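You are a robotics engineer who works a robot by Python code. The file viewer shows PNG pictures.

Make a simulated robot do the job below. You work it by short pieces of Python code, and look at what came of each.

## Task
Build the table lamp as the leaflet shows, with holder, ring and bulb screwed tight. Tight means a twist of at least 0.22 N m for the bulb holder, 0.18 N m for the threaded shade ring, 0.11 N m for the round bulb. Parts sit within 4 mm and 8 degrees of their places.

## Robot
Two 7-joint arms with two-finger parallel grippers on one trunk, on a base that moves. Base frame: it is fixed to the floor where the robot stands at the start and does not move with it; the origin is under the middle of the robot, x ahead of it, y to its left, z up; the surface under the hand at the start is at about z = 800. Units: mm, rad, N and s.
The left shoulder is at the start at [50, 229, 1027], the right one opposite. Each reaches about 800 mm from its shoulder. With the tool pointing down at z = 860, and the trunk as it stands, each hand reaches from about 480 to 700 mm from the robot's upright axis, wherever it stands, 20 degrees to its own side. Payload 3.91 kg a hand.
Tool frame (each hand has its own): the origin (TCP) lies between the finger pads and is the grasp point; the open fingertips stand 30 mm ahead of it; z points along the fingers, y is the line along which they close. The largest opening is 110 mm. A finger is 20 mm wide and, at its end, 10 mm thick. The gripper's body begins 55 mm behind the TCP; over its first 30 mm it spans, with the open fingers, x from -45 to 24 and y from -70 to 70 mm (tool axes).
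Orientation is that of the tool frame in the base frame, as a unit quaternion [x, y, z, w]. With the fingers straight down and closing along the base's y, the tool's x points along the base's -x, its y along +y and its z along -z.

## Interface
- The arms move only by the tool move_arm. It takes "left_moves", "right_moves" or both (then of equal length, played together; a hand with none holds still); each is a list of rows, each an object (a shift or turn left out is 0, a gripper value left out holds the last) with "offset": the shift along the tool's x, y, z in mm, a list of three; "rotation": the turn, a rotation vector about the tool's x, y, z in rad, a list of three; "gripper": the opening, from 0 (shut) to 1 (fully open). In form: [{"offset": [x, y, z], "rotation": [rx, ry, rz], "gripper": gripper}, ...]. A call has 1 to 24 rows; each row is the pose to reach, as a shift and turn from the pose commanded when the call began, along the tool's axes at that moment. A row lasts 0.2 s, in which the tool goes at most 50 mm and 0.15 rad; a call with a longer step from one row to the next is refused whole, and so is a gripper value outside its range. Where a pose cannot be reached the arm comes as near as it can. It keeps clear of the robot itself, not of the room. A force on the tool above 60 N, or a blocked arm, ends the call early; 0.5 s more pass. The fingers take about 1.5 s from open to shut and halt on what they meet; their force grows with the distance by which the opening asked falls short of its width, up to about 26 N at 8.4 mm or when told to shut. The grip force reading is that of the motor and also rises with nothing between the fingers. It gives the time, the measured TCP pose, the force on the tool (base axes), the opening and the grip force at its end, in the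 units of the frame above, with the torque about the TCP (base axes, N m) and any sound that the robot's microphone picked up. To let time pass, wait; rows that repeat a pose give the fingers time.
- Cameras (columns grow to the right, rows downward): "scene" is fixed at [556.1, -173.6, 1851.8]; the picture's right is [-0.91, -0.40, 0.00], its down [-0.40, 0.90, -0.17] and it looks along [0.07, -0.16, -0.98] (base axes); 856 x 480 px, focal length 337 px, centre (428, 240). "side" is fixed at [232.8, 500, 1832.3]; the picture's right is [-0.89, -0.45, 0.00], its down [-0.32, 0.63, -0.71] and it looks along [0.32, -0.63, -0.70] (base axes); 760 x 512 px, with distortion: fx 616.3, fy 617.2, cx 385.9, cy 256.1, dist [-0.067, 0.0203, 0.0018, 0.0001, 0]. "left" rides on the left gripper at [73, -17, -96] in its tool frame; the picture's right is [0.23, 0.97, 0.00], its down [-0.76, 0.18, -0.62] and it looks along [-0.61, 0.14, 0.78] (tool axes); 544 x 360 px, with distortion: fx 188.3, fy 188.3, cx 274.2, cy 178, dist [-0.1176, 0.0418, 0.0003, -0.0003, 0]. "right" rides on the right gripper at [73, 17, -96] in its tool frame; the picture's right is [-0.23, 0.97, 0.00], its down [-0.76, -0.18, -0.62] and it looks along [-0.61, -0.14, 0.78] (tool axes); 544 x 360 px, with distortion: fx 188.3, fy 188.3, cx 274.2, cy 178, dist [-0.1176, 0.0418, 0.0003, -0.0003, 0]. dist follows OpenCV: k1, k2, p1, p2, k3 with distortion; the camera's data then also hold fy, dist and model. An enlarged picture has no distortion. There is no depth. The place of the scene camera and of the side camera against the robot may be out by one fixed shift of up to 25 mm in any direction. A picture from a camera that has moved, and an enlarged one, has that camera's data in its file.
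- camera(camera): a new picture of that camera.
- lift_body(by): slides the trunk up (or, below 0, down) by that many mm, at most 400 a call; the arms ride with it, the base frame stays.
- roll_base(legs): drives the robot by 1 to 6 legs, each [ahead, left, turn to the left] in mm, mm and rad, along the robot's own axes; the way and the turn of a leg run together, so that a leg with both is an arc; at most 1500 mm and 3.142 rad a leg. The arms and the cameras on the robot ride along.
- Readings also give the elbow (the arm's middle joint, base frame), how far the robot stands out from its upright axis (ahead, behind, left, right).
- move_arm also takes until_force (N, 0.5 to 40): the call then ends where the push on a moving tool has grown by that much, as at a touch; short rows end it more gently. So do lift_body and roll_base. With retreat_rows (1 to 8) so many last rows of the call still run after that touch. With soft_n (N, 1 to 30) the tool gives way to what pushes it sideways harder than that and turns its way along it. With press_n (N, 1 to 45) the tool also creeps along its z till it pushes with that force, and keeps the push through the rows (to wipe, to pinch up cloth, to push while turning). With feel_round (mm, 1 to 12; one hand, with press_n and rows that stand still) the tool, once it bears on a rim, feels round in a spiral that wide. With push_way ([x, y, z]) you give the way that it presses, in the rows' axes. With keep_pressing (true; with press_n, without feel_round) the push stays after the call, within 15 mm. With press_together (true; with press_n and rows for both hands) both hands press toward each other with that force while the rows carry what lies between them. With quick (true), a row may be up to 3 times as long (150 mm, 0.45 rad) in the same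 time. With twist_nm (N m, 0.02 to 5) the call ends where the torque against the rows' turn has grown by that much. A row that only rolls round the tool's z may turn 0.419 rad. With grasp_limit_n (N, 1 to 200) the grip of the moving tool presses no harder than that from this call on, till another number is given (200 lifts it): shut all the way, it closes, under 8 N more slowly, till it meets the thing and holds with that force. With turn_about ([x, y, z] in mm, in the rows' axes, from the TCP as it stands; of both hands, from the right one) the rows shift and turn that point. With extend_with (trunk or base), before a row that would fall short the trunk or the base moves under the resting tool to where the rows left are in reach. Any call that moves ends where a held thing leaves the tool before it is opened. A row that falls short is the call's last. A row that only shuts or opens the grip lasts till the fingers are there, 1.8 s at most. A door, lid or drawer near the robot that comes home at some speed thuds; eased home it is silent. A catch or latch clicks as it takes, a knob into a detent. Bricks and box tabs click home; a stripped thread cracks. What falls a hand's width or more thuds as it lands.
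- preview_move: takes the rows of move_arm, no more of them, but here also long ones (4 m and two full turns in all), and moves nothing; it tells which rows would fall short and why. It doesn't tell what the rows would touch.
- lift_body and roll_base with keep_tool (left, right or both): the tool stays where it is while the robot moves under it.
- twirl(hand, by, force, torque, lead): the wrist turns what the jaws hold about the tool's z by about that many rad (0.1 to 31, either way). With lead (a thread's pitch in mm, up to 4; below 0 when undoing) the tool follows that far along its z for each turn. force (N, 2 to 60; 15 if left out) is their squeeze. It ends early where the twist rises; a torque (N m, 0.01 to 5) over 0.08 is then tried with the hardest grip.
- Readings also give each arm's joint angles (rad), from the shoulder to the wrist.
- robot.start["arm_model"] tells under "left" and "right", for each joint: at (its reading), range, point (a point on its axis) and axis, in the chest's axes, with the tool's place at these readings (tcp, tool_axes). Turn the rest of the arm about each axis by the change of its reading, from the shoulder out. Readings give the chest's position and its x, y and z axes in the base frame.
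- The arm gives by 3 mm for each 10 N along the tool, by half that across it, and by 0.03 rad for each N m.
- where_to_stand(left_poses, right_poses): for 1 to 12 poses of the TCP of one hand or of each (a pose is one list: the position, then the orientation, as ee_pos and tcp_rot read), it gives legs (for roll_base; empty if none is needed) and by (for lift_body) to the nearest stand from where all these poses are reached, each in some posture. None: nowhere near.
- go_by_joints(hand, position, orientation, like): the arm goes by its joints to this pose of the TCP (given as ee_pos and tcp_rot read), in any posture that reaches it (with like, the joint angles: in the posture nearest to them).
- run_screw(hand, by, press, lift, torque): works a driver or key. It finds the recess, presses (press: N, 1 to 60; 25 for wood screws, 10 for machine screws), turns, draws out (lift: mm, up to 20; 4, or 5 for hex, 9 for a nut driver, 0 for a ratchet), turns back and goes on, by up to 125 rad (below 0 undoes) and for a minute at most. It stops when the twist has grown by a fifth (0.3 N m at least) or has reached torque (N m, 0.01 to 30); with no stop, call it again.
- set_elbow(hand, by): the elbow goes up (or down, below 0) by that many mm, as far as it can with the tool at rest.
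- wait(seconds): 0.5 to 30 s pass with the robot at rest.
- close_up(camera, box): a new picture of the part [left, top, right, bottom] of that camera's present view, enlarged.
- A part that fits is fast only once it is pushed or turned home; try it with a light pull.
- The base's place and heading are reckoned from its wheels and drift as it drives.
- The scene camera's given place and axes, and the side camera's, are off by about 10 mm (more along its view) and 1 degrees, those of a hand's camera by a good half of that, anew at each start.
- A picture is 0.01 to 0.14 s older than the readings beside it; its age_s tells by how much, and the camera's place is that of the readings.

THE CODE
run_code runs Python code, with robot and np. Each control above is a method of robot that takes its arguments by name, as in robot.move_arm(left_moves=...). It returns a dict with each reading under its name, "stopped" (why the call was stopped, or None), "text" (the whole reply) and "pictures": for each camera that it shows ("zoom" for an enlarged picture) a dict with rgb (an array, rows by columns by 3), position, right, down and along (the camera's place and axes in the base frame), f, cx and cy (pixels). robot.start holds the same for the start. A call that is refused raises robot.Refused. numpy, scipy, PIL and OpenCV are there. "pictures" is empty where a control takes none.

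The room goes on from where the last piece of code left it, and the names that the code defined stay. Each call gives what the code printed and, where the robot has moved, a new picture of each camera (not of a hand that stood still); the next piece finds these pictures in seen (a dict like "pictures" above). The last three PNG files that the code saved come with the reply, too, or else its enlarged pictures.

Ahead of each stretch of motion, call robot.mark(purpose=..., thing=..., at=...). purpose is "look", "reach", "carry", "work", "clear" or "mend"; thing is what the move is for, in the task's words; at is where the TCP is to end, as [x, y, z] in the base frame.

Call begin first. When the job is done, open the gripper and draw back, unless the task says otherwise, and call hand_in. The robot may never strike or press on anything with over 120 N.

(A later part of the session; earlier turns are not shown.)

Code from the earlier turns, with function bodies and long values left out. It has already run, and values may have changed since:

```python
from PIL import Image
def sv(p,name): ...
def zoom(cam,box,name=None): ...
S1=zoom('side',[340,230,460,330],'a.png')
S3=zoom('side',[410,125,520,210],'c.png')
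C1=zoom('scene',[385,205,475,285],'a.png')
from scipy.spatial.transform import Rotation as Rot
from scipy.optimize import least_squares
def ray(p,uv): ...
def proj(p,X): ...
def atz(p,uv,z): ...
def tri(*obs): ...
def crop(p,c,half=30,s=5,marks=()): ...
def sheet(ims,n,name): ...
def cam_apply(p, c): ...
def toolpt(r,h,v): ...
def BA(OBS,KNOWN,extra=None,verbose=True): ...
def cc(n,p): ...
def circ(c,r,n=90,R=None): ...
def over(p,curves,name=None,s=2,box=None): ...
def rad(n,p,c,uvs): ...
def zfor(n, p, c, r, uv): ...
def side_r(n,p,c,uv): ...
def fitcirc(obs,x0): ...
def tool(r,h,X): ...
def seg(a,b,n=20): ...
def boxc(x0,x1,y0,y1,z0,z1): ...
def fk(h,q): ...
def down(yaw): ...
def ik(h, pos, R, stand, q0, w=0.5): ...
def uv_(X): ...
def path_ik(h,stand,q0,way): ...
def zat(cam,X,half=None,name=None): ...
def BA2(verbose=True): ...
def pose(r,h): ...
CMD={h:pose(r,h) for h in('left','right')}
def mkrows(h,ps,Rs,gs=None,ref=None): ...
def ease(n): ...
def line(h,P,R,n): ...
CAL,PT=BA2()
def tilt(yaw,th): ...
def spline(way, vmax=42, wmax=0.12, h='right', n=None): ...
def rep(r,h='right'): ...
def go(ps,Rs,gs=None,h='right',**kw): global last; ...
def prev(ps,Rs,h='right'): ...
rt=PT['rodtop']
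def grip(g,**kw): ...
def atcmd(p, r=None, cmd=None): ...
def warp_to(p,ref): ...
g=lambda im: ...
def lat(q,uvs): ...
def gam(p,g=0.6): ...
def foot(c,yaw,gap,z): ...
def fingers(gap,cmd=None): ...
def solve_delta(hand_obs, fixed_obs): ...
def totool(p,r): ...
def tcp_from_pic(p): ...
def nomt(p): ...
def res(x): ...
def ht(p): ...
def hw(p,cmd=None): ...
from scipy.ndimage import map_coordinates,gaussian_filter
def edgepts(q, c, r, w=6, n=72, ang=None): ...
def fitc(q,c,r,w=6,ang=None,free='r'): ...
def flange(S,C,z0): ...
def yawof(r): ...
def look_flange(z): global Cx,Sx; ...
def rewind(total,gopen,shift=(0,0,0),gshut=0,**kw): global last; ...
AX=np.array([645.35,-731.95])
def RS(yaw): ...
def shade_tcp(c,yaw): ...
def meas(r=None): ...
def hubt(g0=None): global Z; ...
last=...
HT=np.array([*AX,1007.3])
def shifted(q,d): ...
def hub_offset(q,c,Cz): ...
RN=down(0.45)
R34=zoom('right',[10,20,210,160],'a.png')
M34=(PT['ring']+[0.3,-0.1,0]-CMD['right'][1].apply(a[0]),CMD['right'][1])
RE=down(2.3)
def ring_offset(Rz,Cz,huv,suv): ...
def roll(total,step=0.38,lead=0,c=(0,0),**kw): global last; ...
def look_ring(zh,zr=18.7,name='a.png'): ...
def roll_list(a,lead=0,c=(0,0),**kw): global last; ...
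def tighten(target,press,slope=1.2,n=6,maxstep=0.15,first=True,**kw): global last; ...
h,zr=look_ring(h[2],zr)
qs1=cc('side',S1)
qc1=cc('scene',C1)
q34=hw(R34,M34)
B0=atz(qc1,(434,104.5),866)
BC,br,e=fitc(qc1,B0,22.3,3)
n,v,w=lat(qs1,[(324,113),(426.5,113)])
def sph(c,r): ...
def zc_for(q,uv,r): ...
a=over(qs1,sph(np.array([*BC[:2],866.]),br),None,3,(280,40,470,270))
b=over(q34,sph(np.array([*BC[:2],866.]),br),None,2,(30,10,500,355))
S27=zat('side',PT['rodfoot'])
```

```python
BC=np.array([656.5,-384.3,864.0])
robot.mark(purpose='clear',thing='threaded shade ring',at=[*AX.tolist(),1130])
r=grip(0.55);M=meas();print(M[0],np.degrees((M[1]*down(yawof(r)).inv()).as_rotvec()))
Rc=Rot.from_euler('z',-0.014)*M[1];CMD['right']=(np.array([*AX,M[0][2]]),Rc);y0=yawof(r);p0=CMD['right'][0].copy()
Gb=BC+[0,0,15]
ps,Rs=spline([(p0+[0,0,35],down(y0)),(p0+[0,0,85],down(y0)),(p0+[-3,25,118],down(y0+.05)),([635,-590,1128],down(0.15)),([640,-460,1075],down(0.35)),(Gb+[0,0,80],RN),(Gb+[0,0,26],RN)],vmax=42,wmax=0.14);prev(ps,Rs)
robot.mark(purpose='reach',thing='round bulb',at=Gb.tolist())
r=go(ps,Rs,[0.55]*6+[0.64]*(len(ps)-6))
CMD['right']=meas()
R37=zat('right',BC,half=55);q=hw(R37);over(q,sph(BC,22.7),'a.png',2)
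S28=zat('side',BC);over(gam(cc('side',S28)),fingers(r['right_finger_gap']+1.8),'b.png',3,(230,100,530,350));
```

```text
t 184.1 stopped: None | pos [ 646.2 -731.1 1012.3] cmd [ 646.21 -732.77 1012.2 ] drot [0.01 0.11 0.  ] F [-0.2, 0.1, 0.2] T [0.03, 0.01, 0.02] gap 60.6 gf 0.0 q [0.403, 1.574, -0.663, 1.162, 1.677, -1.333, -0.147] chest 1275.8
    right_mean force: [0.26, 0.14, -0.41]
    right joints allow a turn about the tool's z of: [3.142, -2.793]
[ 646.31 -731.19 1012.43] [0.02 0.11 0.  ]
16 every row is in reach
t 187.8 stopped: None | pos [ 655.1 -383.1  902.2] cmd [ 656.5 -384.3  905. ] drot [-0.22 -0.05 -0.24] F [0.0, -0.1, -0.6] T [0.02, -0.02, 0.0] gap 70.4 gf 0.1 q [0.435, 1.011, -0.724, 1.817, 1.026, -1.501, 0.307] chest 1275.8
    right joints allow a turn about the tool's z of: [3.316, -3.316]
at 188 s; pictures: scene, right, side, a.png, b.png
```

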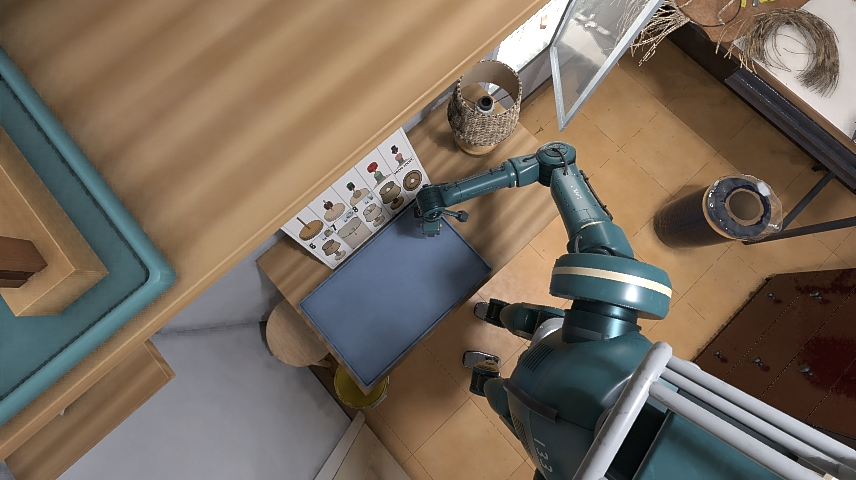

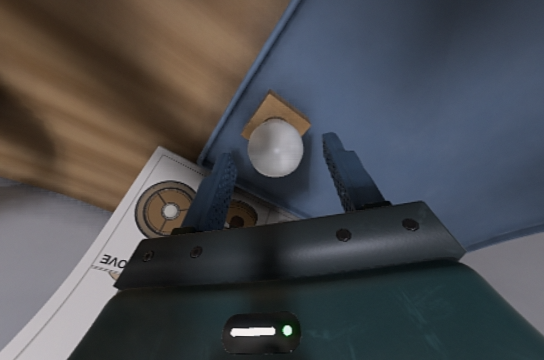

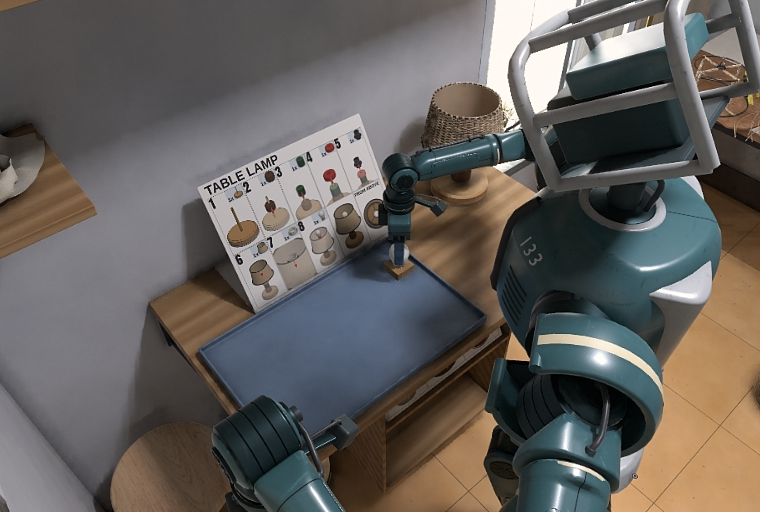

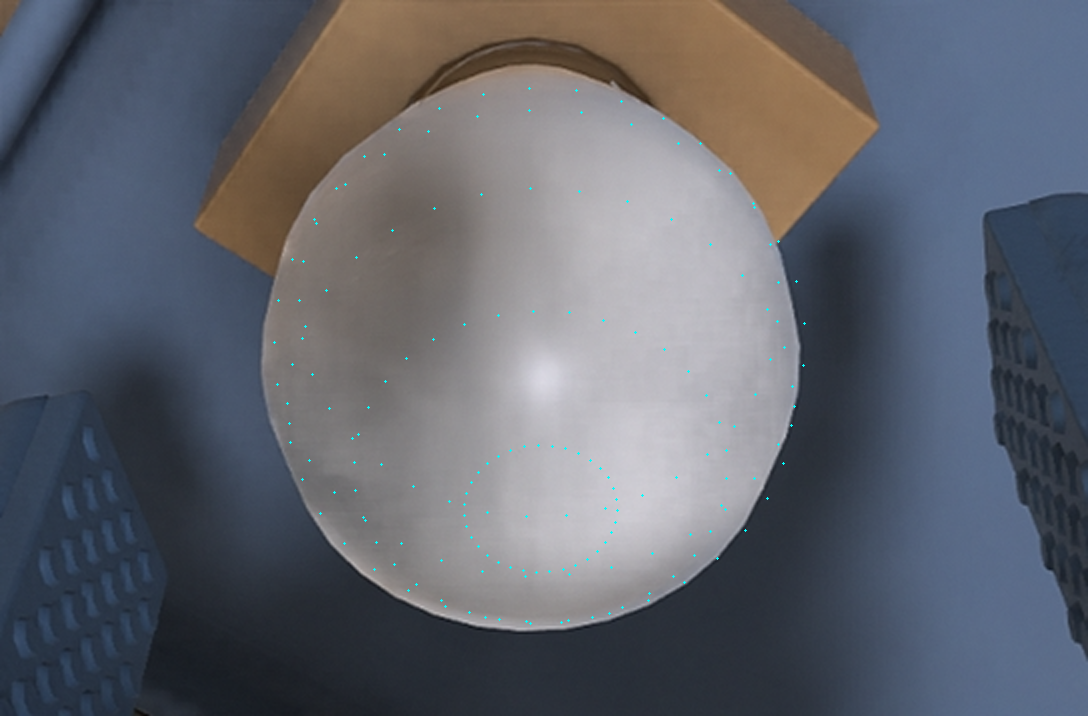

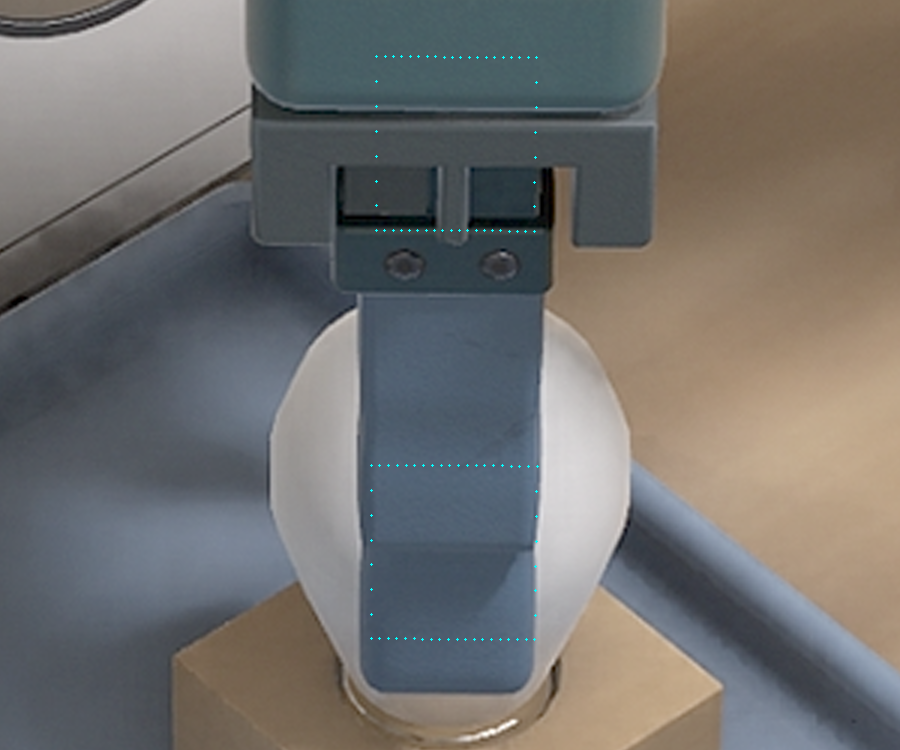

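```python
def sphfit(q,c,r,ang,w=6):
    # fit a ball's direction from its outline; ang: picture angles (0 right, 90 down)
    c=np.array(c,float);im=gaussian_filter((np.asarray(q['rgb'])/255.)**0.8,(0.8,0.8,0));o=np.array(q['position'])
    for ww in(w,3,2.5):
        D=np.linalg.norm(c-o);d=(c-o)/D;a=np.cross(q['down'],d);a/=np.linalg.norm(a);b=np.cross(d,a);u0=proj(q,c);E=[]
        for t in np.radians(ang):
            u=proj(q,c+r/np.sqrt(1-(r/D)**2)*(a*np.cos(t)+b*np.sin(t)));n=(u-u0)/np.linalg.norm(u-u0);P=u+np.arange(-ww,ww+.01,.25)[:,None]*n
            v=np.stack([map_coordinates(im[...,k],P[:,::-1].T,order=1) for k in range(3)],1);E.append(P[2+np.linalg.norm(v[4:]-v[:-4],axis=1).argmax()])
        Ds=np.array([ray(q,u)[1] for u in E])
        s=least_squares(lambda x:np.linalg.norm(np.cross(c+a*x[0]+b*x[1]-o,Ds),axis=1)-x[2],[0,0,r],loss='cauchy',f_scale=0.3);c=c+a*s.x[0]+b*s.x[1];r=s.x[2]
    return c,r,np.median(np.abs(s.fun))
p,R=CMD['right'];qs=cc('side',S28)
ch,rr,e=sphfit(hw(R37),BC,22.7,np.arange(-10,191,5));print(ch-BC,rr,e)
Xf=p+R.apply([0,41,25]);du=(230+448.5/3-.33)-proj(qs,Xf)[0]-((230+450.5/3-.33)-proj(qs,BC)[0])
s=least_squares(lambda d:np.r_[(proj(hw(R37),BC-d)-proj(hw(R37),ch))/5.8,(proj(qs,Xf+d)[0]-proj(qs,Xf)[0]-du)/2.7,0.15*d],np.zeros(3));print(s.x)
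CMD['right']=(p+s.x,R);p=p+s.x;print(p,Gb-p)
r=go([p+(Gb-p)*t for t in(0.4,0.8,1)],[R]*3)
R38=zat('right',BC,half=55);cb,rr,e=sphfit(ht(R38),[0,0,15],22.7,np.arange(-10,191,5),12);print('before grip',cb,rr,e)
S28=zat('side',BC);Image.fromarray(crop(S28,(380,255),80,4)).save('b.png')
```

```text
[ 0.32 -0.73  0.08] 22.76056761180659 0.08319301917792288
[ 0.07  0.81 -0.71]
[ 655.94 -382.96  900.85] [  0.56  -1.34 -21.85]
t 188.8 stopped: None | pos [ 654.6 -386.3  879.6] cmd [ 656.5 -384.3  879. ] drot [-0.02  0.08 -0.06] F [-0.9, 0.6, -0.2] T [0.01, 0.01, 0.02] gap 70.4 gf 0.0 q [0.41, 0.993, -0.74, 1.766, 0.998, -1.45, 0.284] chest 1275.8
    right joints allow a turn about the tool's z of: [3.665, -3.316]
before grip [-1.62  1.4  14.08] 22.004793878043692 0.166024868215775
at 189 s; pictures: scene, right, side, b.png
```

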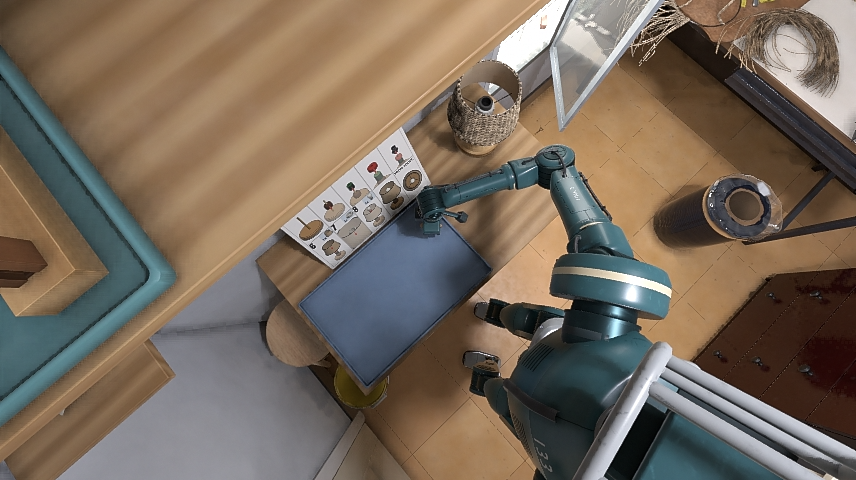

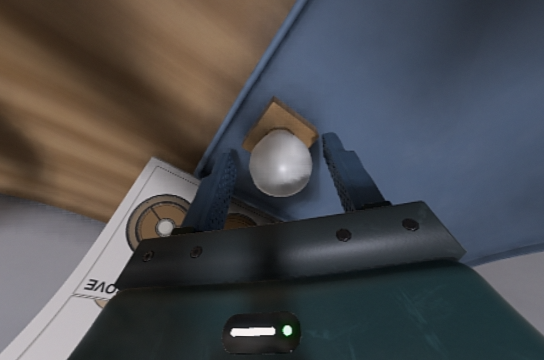

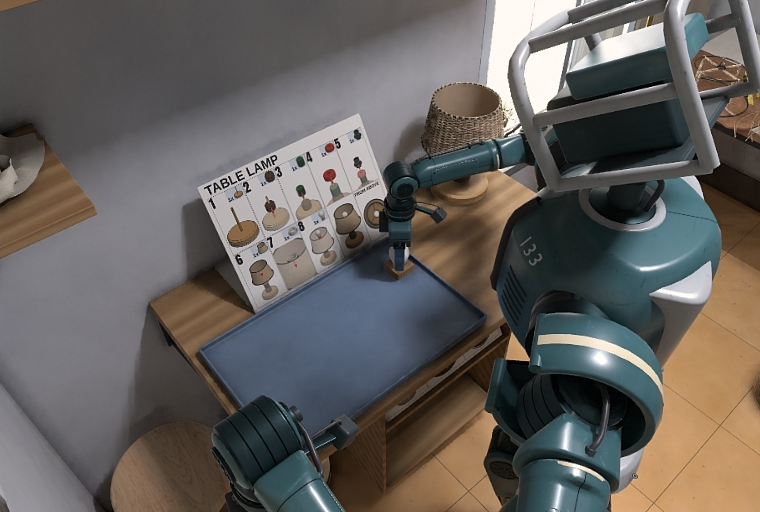

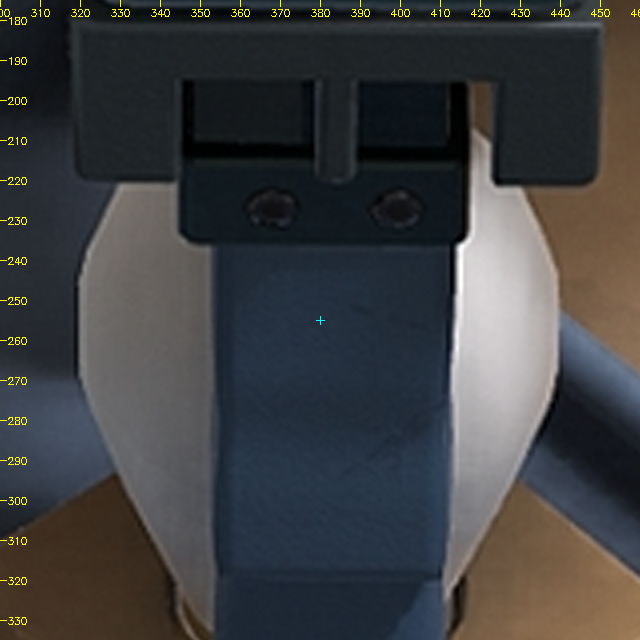

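```python
cb,rr,e=sphfit(ht(R38),cb,22.7,np.arange(-10,191,5),8);print(cb,rr,e)
p,R=CMD['right'];d=R.apply([-1.5,cb[1]*0.9,0]);CMD['right']=(p-d,R)
r=go([p,p],[R,R],[0.52,0],grasp_limit_n=15)
R39=zat('right',BC,half=55);cb,rr,e=sphfit(ht(R39),[0,0,15],22.7,np.arange(30,151,4),10);print(cb,rr,e);BT=cb
over(ht(R39),[circ(cb,22.7,30)],'a.png',1)
S29=zat('side',BC);Image.fromarray(np.hstack([crop(S28,(380,295),100,3),crop(S29,(380,295),100,3)])).save('b.png')
M=meas();print(M[0],np.degrees((M[1]*R.inv()).as_rotvec()))
Ra=Rot.from_rotvec((M[1]*R.inv()).as_rotvec()/2)*R;CMD['right']=(p,Ra)
ps,Rs=spline([(p+[0,0,15],Ra),(p+[0,0,45],Ra),([648,-400,1010],down(0.9)),([635,-490,1145],down(1.5)),([640,-660,1172],down(2.1)),([*AX,1145],RE),([*AX,1094],RE)],vmax=40,wmax=0.145)
ps=[p+[0,0,4]]+ps;Rs=[Ra]+Rs;prev(ps,Rs)
for a_,b_ in zip(ps,Rs):print(a_,round(np.linalg.norm(a_[:2]-AX)))
```

```text
[-1.26  2.08 14.41] 22.653718795418 0.1515466619134358
t 190.5 stopped: None | pos [ 656.6 -385.4  879.5] cmd [ 656.5 -384.3  879. ] drot [-0.02  0.08 -0.06] F [-0.3, 0.1, -0.6] T [-0.01, 0.0, -0.03] gap 42.8 gf 15.2 q [0.417, 0.984, -0.744, 1.763, 0.995, -1.456, 0.286] chest 1275.8
    right joints allow a turn about the tool's z of: [3.665, -3.316]
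[ 1.04 -0.65 15.62] 23.634508999733583 0.11751893614522757
[ 657.32 -385.08  878.99] [ 0.01  0.06 -0.02]
20 every row is in reach
[ 656.5 -384.3  883. ] 348
[ 656.5  -384.3   891.99] 348
[ 656.5  -384.3   917.96] 348
[ 654.82 -386.76  953.04] 345
[ 652.21 -391.06  974.87] 341
[ 649.54 -396.27  995.88] 336
[ 646.61 -404.31 1023.89] 328
[ 642.92 -419.22 1059.21] 313
[ 639.41 -438.14 1093.07] 294
[ 636.42 -461.6  1123.97] 270
[ 635.   -488.96 1144.59] 243
[ 635.35 -520.81 1154.2 ] 211
[ 636.26 -558.44 1161.92] 174
[ 637.48 -596.96 1167.57] 135
[ 638.94 -635.73 1171.18] 96
[ 640.83 -674.58 1170.97] 58
[ 643.64 -712.13 1161.36] 20
[ 645.35 -731.95 1132.96] 0
[ 645.35 -731.95 1106.99] 0
[ 645.35 -731.95 1094.  ] 0
at 191 s; pictures: scene, right, side, a.png, b.png
```

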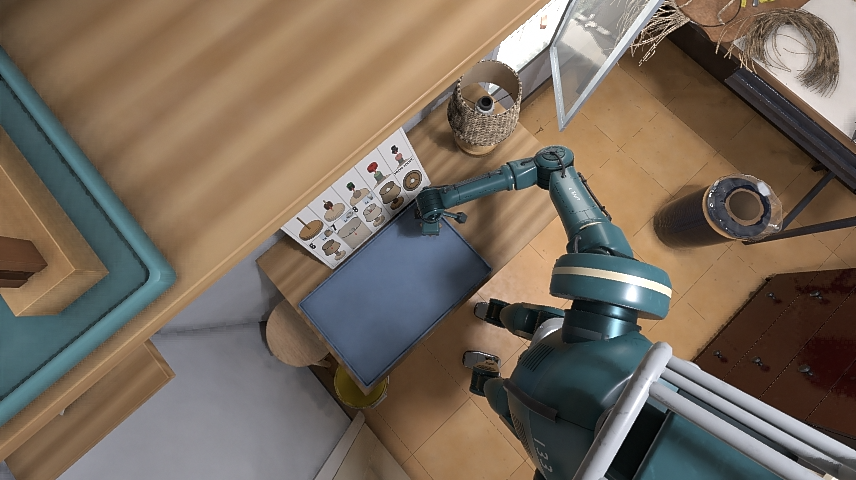

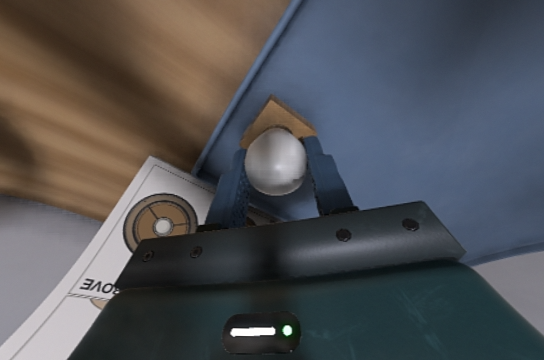

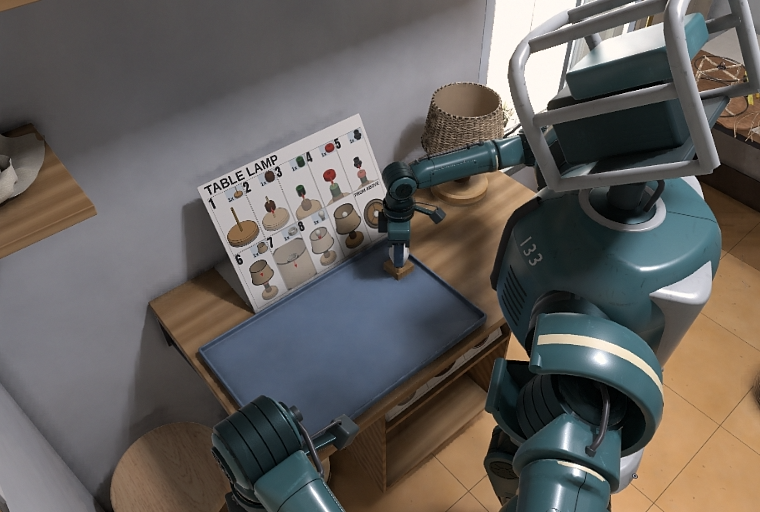

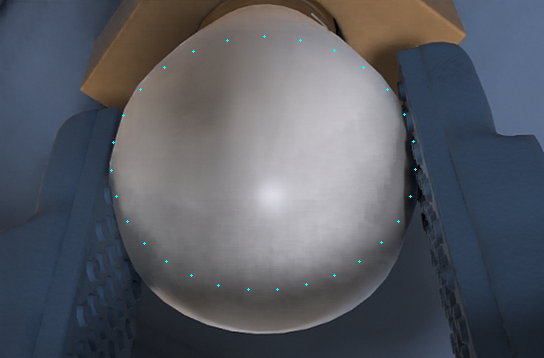

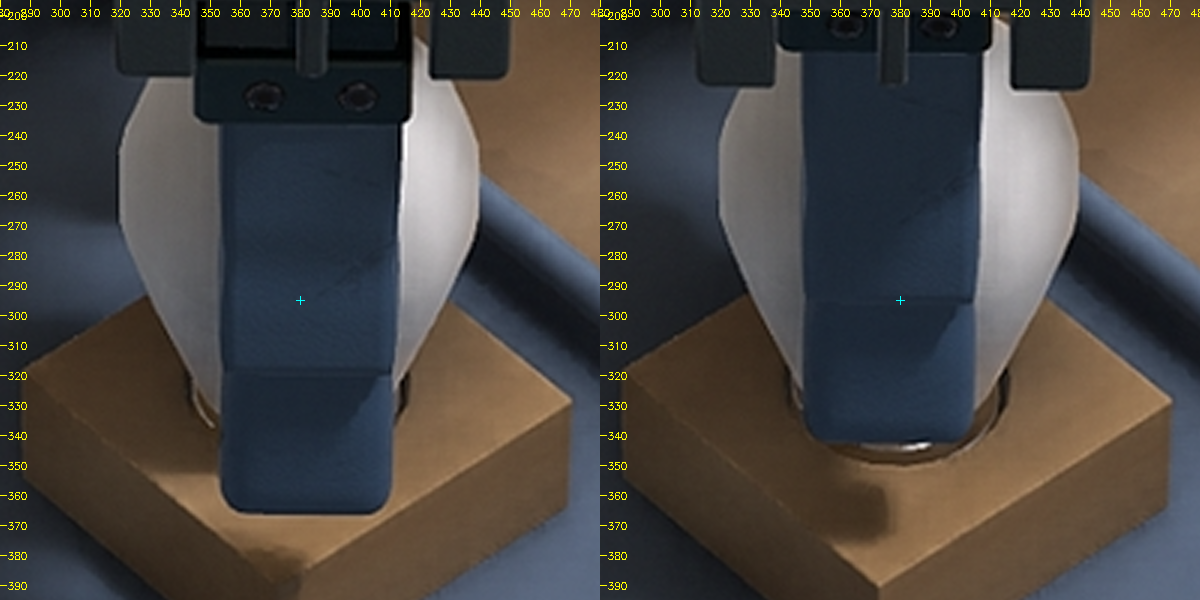

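```python
robot.mark(purpose='carry',thing='round bulb',at=[*AX.tolist(),1062])
r=go([p+[0,0,z] for z in(4,14,30,42)],[Ra]*4)
S30=zat('side',BC);R40=zat('right',BC+[0,0,42],half=55)
Image.fromarray(crop(S30,(380,275),130,4)).save('b.png')
```

```text
t 191.8 stopped: None | pos [ 655.6 -384.1  919.9] cmd [ 656.5 -384.3  921. ] drot [-0.02  0.05 -0.04] F [0.3, 0.4, 0.0] T [0.0, 0.02, 0.01] gap 42.8 gf 15.8 q [0.457, 1.026, -0.703, 1.847, 1.054, -1.545, 0.316] chest 1275.8
    right joints allow a turn about the tool's z of: [3.142, -3.316]
at 192 s; pictures: scene, right, side, b.png
```

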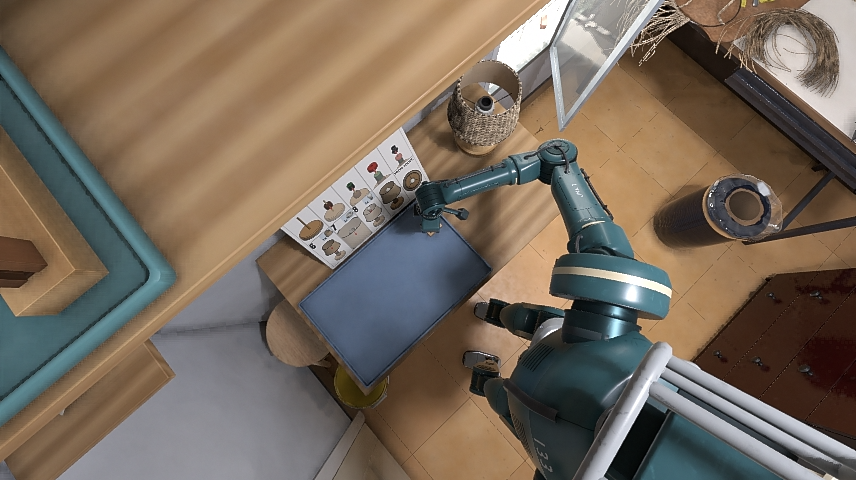

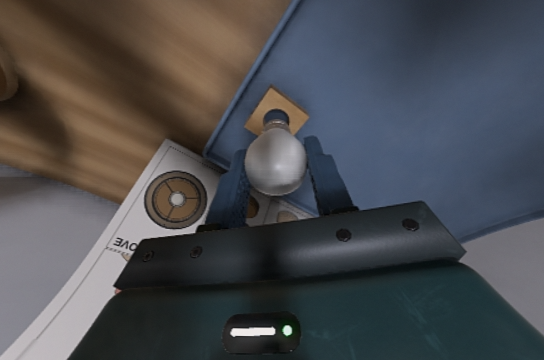

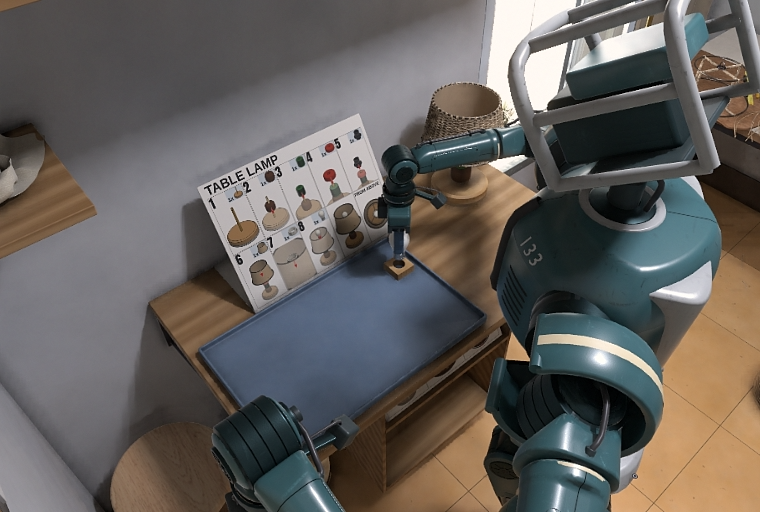

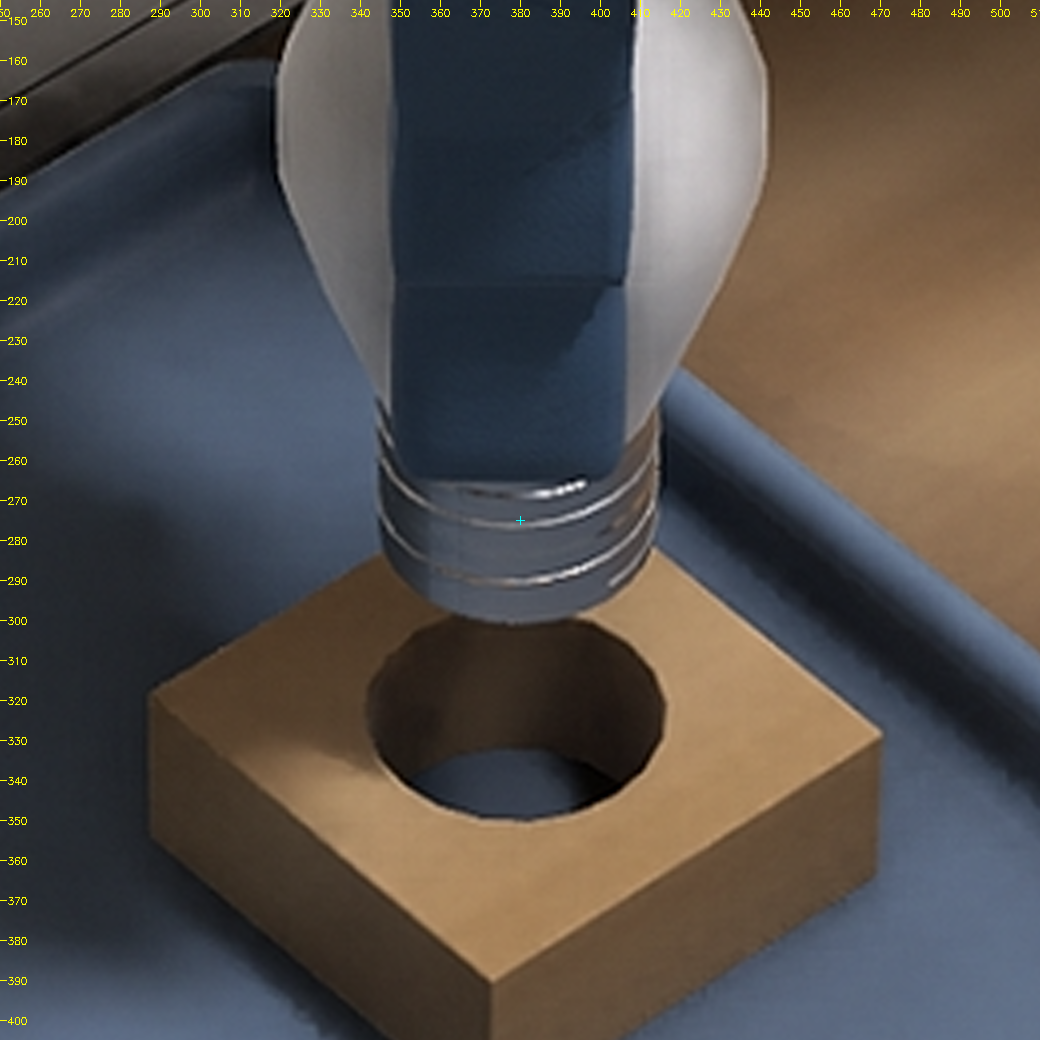

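```python
print('cap bottom',zfor('side',S30,BC,13.0,(379,301)),lat(cc('side',S30),[(344.5,262),(415,262)]))
BT=np.array([0.9,0,15.]);He=np.array([*AX,1092])-RE.apply([0.9,0,0])+[1.0,-0.7,0]
ps,Rs=spline([([650,-396,1005],down(0.85)),([635,-490,1145],down(1.5)),([640,-660,1172],down(2.1)),(He+[0,0,52],RE),(He,RE)],vmax=38,wmax=0.145);prev(ps,Rs)
r=go(ps,Rs)
CMD['right']=meas();print(CMD['right'][0],np.degrees((CMD['right'][1]*RE.inv()).as_rotvec()))
R41=zoom('right',[220,85,335,200]);q=hw(R41)
over(gam(q),[circ(HT,13.73,30),circ(HT,18.9,30),circ(HT-[0,0,13.6],25,40)],'a.png',2)
C27=zat('scene',[*AX,1020]);Image.fromarray(crop(gam(C27),(428,220),110,4)).save('b.png')
S31=zat('side',[*AX,1080],name='c.png')
```

```text
cap bottom [826.96 853.36] (array([0.9 , 0.43]), np.float64(160.0670898797917), np.float64(34.76182762512039))
18 every row is in reach
t 195.7 stopped: None | pos [ 647.8 -731.2 1092.8] cmd [ 645.75 -731.98 1092.  ] drot [-0.27  0.25 -0.19] F [0.3, -0.5, 0.4] T [0.02, -0.01, 0.01] gap 42.8 gf 15.2 q [0.539, 1.611, -0.569, 1.183, 1.611, -1.559, -2.534] chest 1275.8
    right joints allow a turn about the tool's z of: [5.411, -0.349]
[ 648.24 -731.81 1092.37] [-0.22  0.23 -0.18]
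at 196 s; pictures: scene, right, side, a.png, b.png, c.png
```

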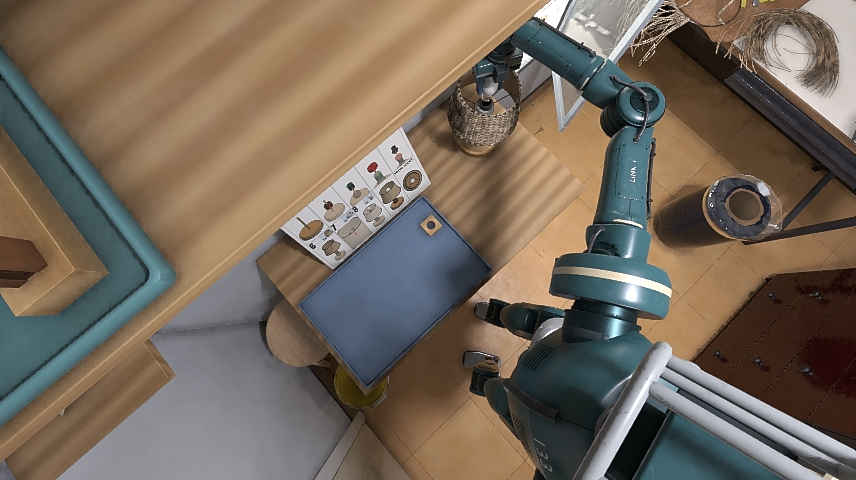

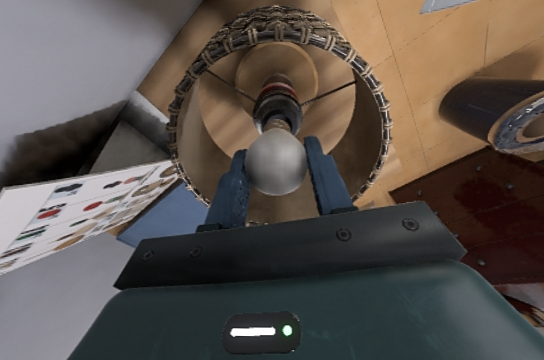

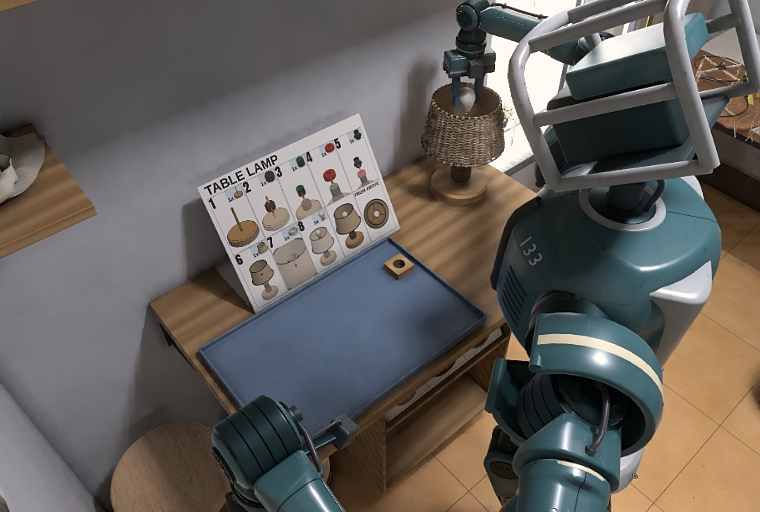

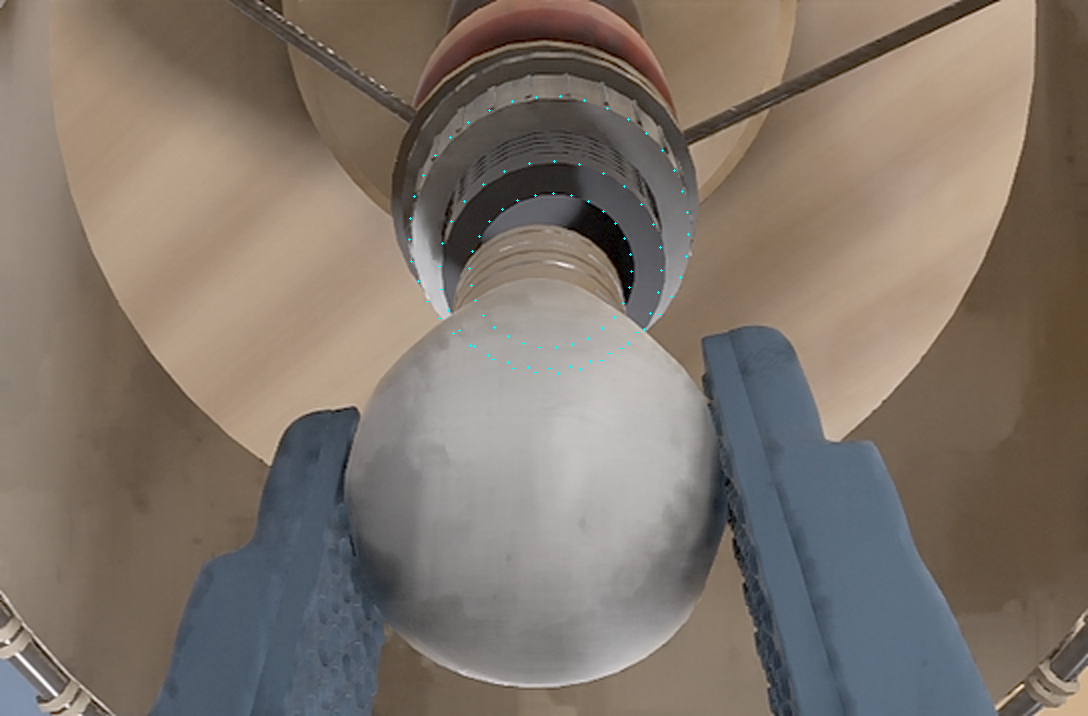

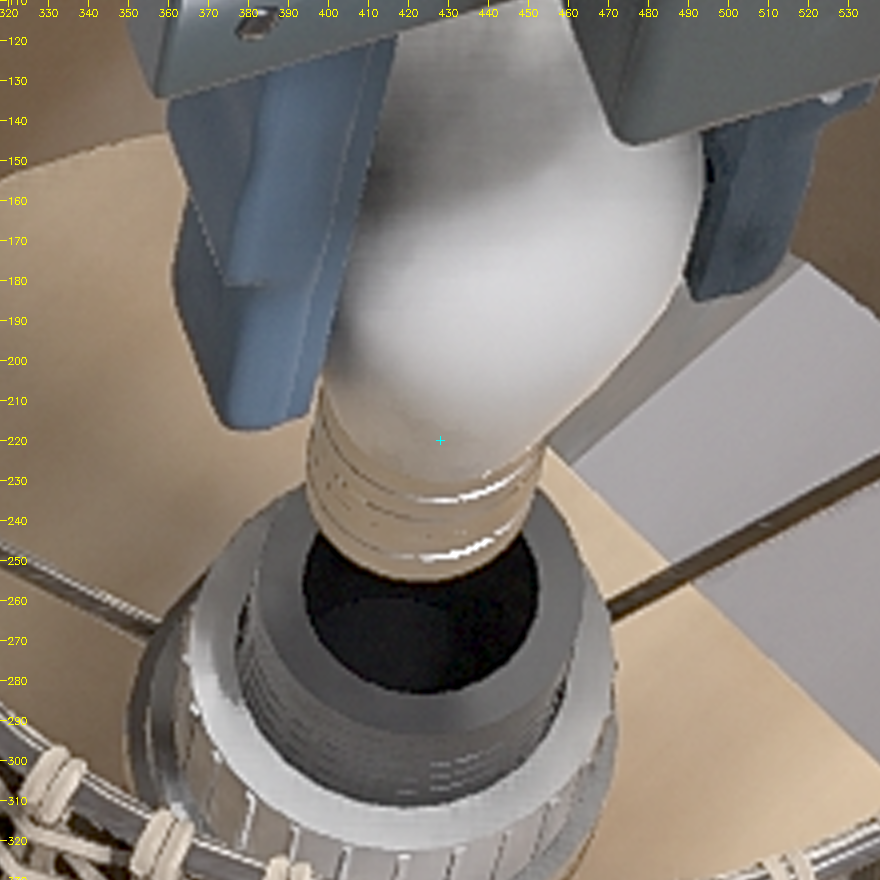

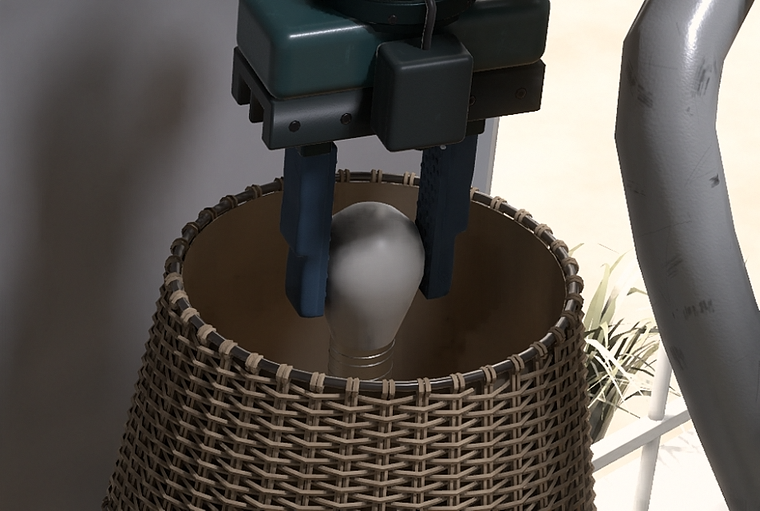

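```python
def cap_offset(Rz,Cz,suv=None,huv=None):
    q=hw(Rz);p,R=CMD['right'];qs=cc('scene',Cz);ang=np.arange(-135,40,4)
    h0=HT if huv is None else atz(q,huv,HT[2])
    h1,_,e1=fitc(q,h0,18.9,5,ang=ang,free=None);h2,_,e2=fitc(q,h1,13.73,3,ang=np.arange(-110,10,4),free=None);hc=(h1+h2)/2 if e2<0.15 else h1
    hs,_,e5=fitc(qs,HT,18.9,2.5,ang=np.arange(0,200,5),free=None);H_=hs+[0,0.2,0]
    q2=shifted(q,H_-hc)
    c0=p+R.apply([0.9,0,67.5])+H_-hc
    ch,rr,e3=fitc(q2,c0,13.1,4,ang=np.arange(-115,20,4),free=None)
    g=ch if suv is None else atz(qs,suv,ch[2])
    cs,rr2,e4=fitc(qs,g,13.1,3,ang=np.arange(15,185,5),free=None)
    X,e=tri((qs,proj(qs,cs+[0,0.2,0])),(q2,proj(q2,ch)))
    print(h1,e1,h2,e2,'holder scene',hs,e5,'\ncap hand',ch-H_,e3,'scene',cs-H_,e4,'\ntri',X-H_,e)
    a=over(gam(q2),[circ(H_,18.9,30),circ(ch,13.1,30)],None,3,(180,50,380,230));b=over(gam(qs),[circ(hs,18.9,30),circ(cs,13.1,30)],None,4,(360,185,490,320))
    Image.fromarray(np.hstack([a,b])).save('a.png');return X-H_,H_
o_,H_=cap_offset(R41,C27,(423,230))
```

```text
[ 644.77 -732.03 1007.3 ] 0.08064341429430044 [ 644.86 -731.93 1007.3 ] 0.0035543375567987923 holder scene [ 645.59 -731.83 1007.3 ] 0.10345157370644564 
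cap hand [ 3.61 -0.81 17.57] 0.07406336909613476 scene [ 3.69 -1.39 17.57] 0.11830625223684521 
tri [ 3.67 -0.95 17.92] [0.02 0.02]
at 196 s; pictures: a.png
```

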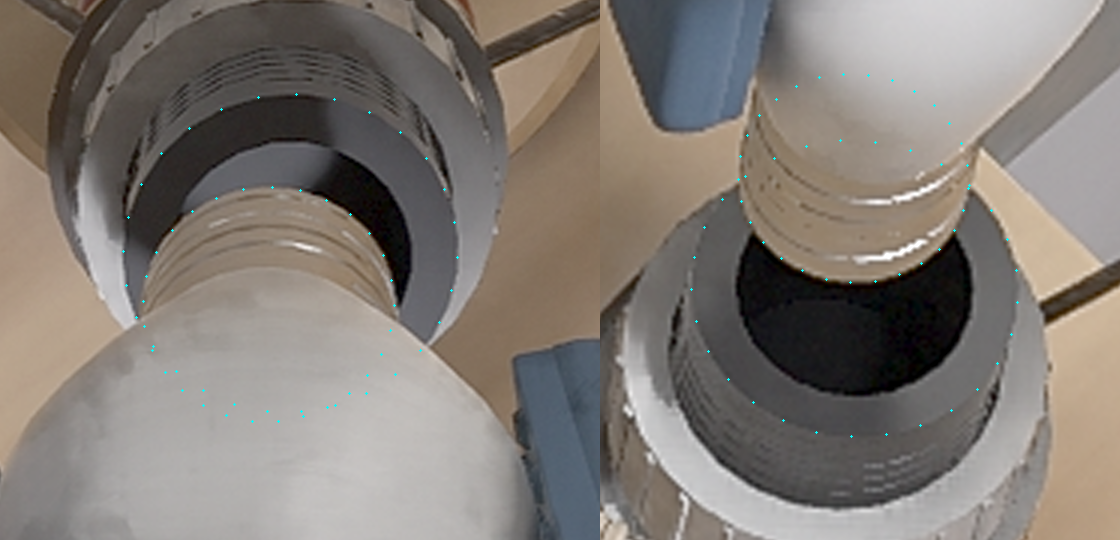

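```python
p,R=CMD['right'];p=H_+o_-R.apply([0.9,0,67.5]);CMD['right']=(p,R)
r=go([p+[-1.7,0.45,-4],p+[-3.1,0.8,-9],p+[-3.1,0.8,-12]],[R]*3)
R41=zoom('right',[220,85,335,200]);C27=zat('scene',[*AX,1020])
o_,H_=cap_offset(R41,C27)
```

```text
t 196.8 stopped: None | pos [ 644.3 -729.1 1080.3] cmd [ 645.83 -730.85 1080.72] drot [-0.05  0.02 -0.01] F [0.6, 0.0, -0.9] T [-0.02, -0.01, 0.01] gap 42.8 gf 15.4 q [0.511, 1.632, -0.616, 1.204, 1.655, -1.497, -2.527] chest 1275.8
    right joints allow a turn about the tool's z of: [5.411, -0.349]
[ 644.96 -732.24 1007.3 ] 0.07460972861367132 [ 644.95 -732.15 1007.3 ] 0.07751635678006519 holder scene [ 645.59 -731.83 1007.3 ] 0.113772214085202 
cap hand [0.93 0.51 5.92] 0.08193303446259037 scene [0.7  1.47 5.92] 0.13809503133642664 
tri [0.74 0.95 4.86] [0.07 0.07]
at 197 s; pictures: scene, right, side, a.png
```

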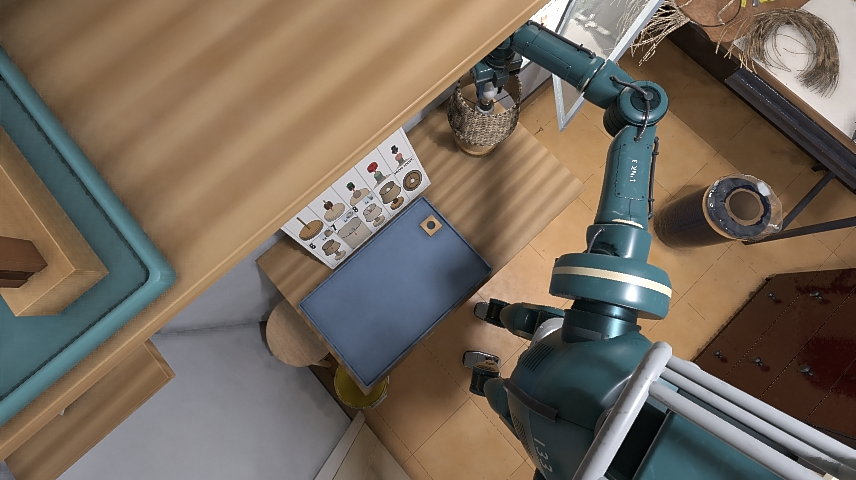

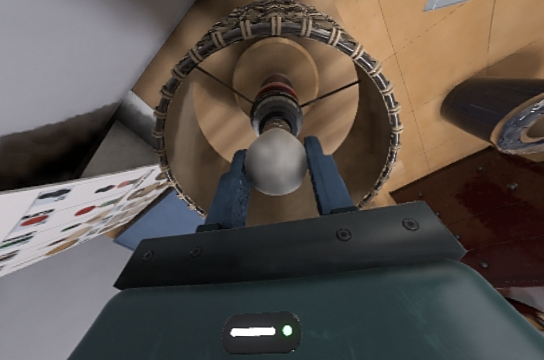

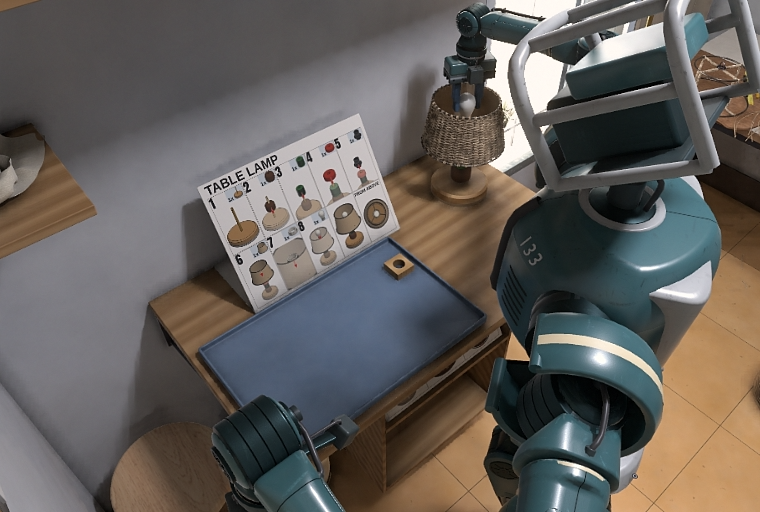

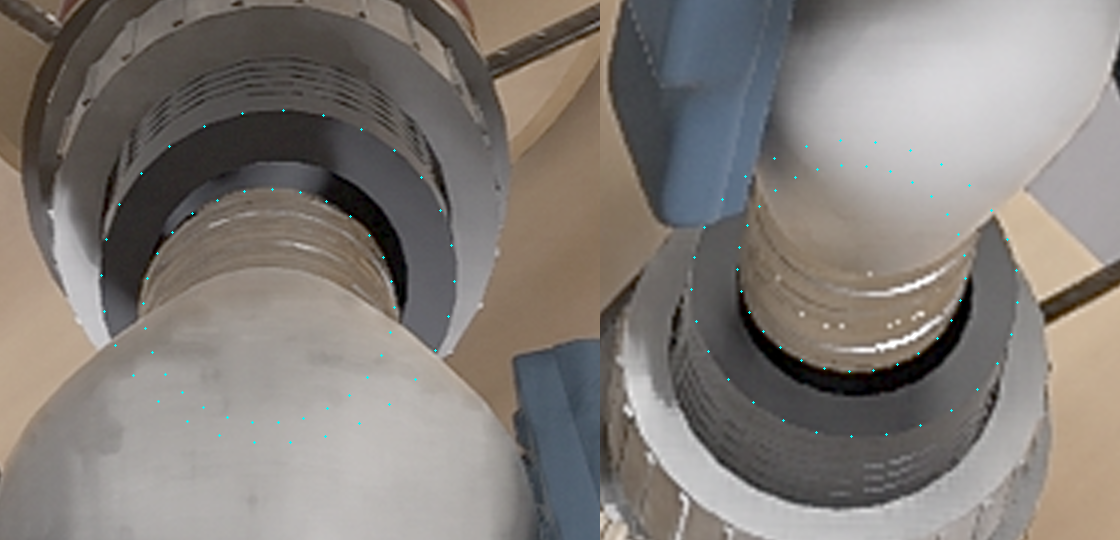

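```python
p,R=CMD['right'];p=H_+o_-R.apply([0.9,0,67.5]);CMD['right']=(p,R);p=p+[-0.8,-0.95,0];print(p)
zs=list(-np.arange(0.6,7,1.0))+list(-np.arange(8,28,1.25))
r=go([p+[0,0,z] for z in zs],[R]*len(zs),until_force=3)
CMD['right']=(np.array([*p[:2],meas()[0][2]]),R);print(CMD['right'][0])
R42=zoom('right',[220,85,335,200]);C28=zat('scene',[*AX,1020])
Image.fromarray(np.hstack([crop(gam(C28),(428,240),100,3),crop(gam(R42),(272,180),150,2)])).save('b.png')
```

```text
[ 645.2  -730.69 1079.66]
t 200.1 stopped: stopped in row 14 (right hand): the force on the tool changed by as much as was asked; the commanded pose now lies on the row's line, as far along as the tool got | pos [ 643.6 -731.1 1066.2] cmd [ 645.2  -730.69 1052.91] drot [ 0.26 -0.12  0.39] F [-0.4, -0.2, 0.8] T [0.04, -0.07, 0.01] gap 42.8 gf 15.0 q [0.494, 1.63, -0.642, 1.197, 1.674, -1.456, -2.545] chest 1275.7
    right joints allow a turn about the tool's z of: [5.411, -0.349]
    stopped in row 14 (right hand): the force on the tool changed by as much as was asked; the commanded pose now lies on the row's line, as far along as the tool got
[ 645.2  -730.69 1065.94]
at 200 s; pictures: scene, right, side, b.png
```

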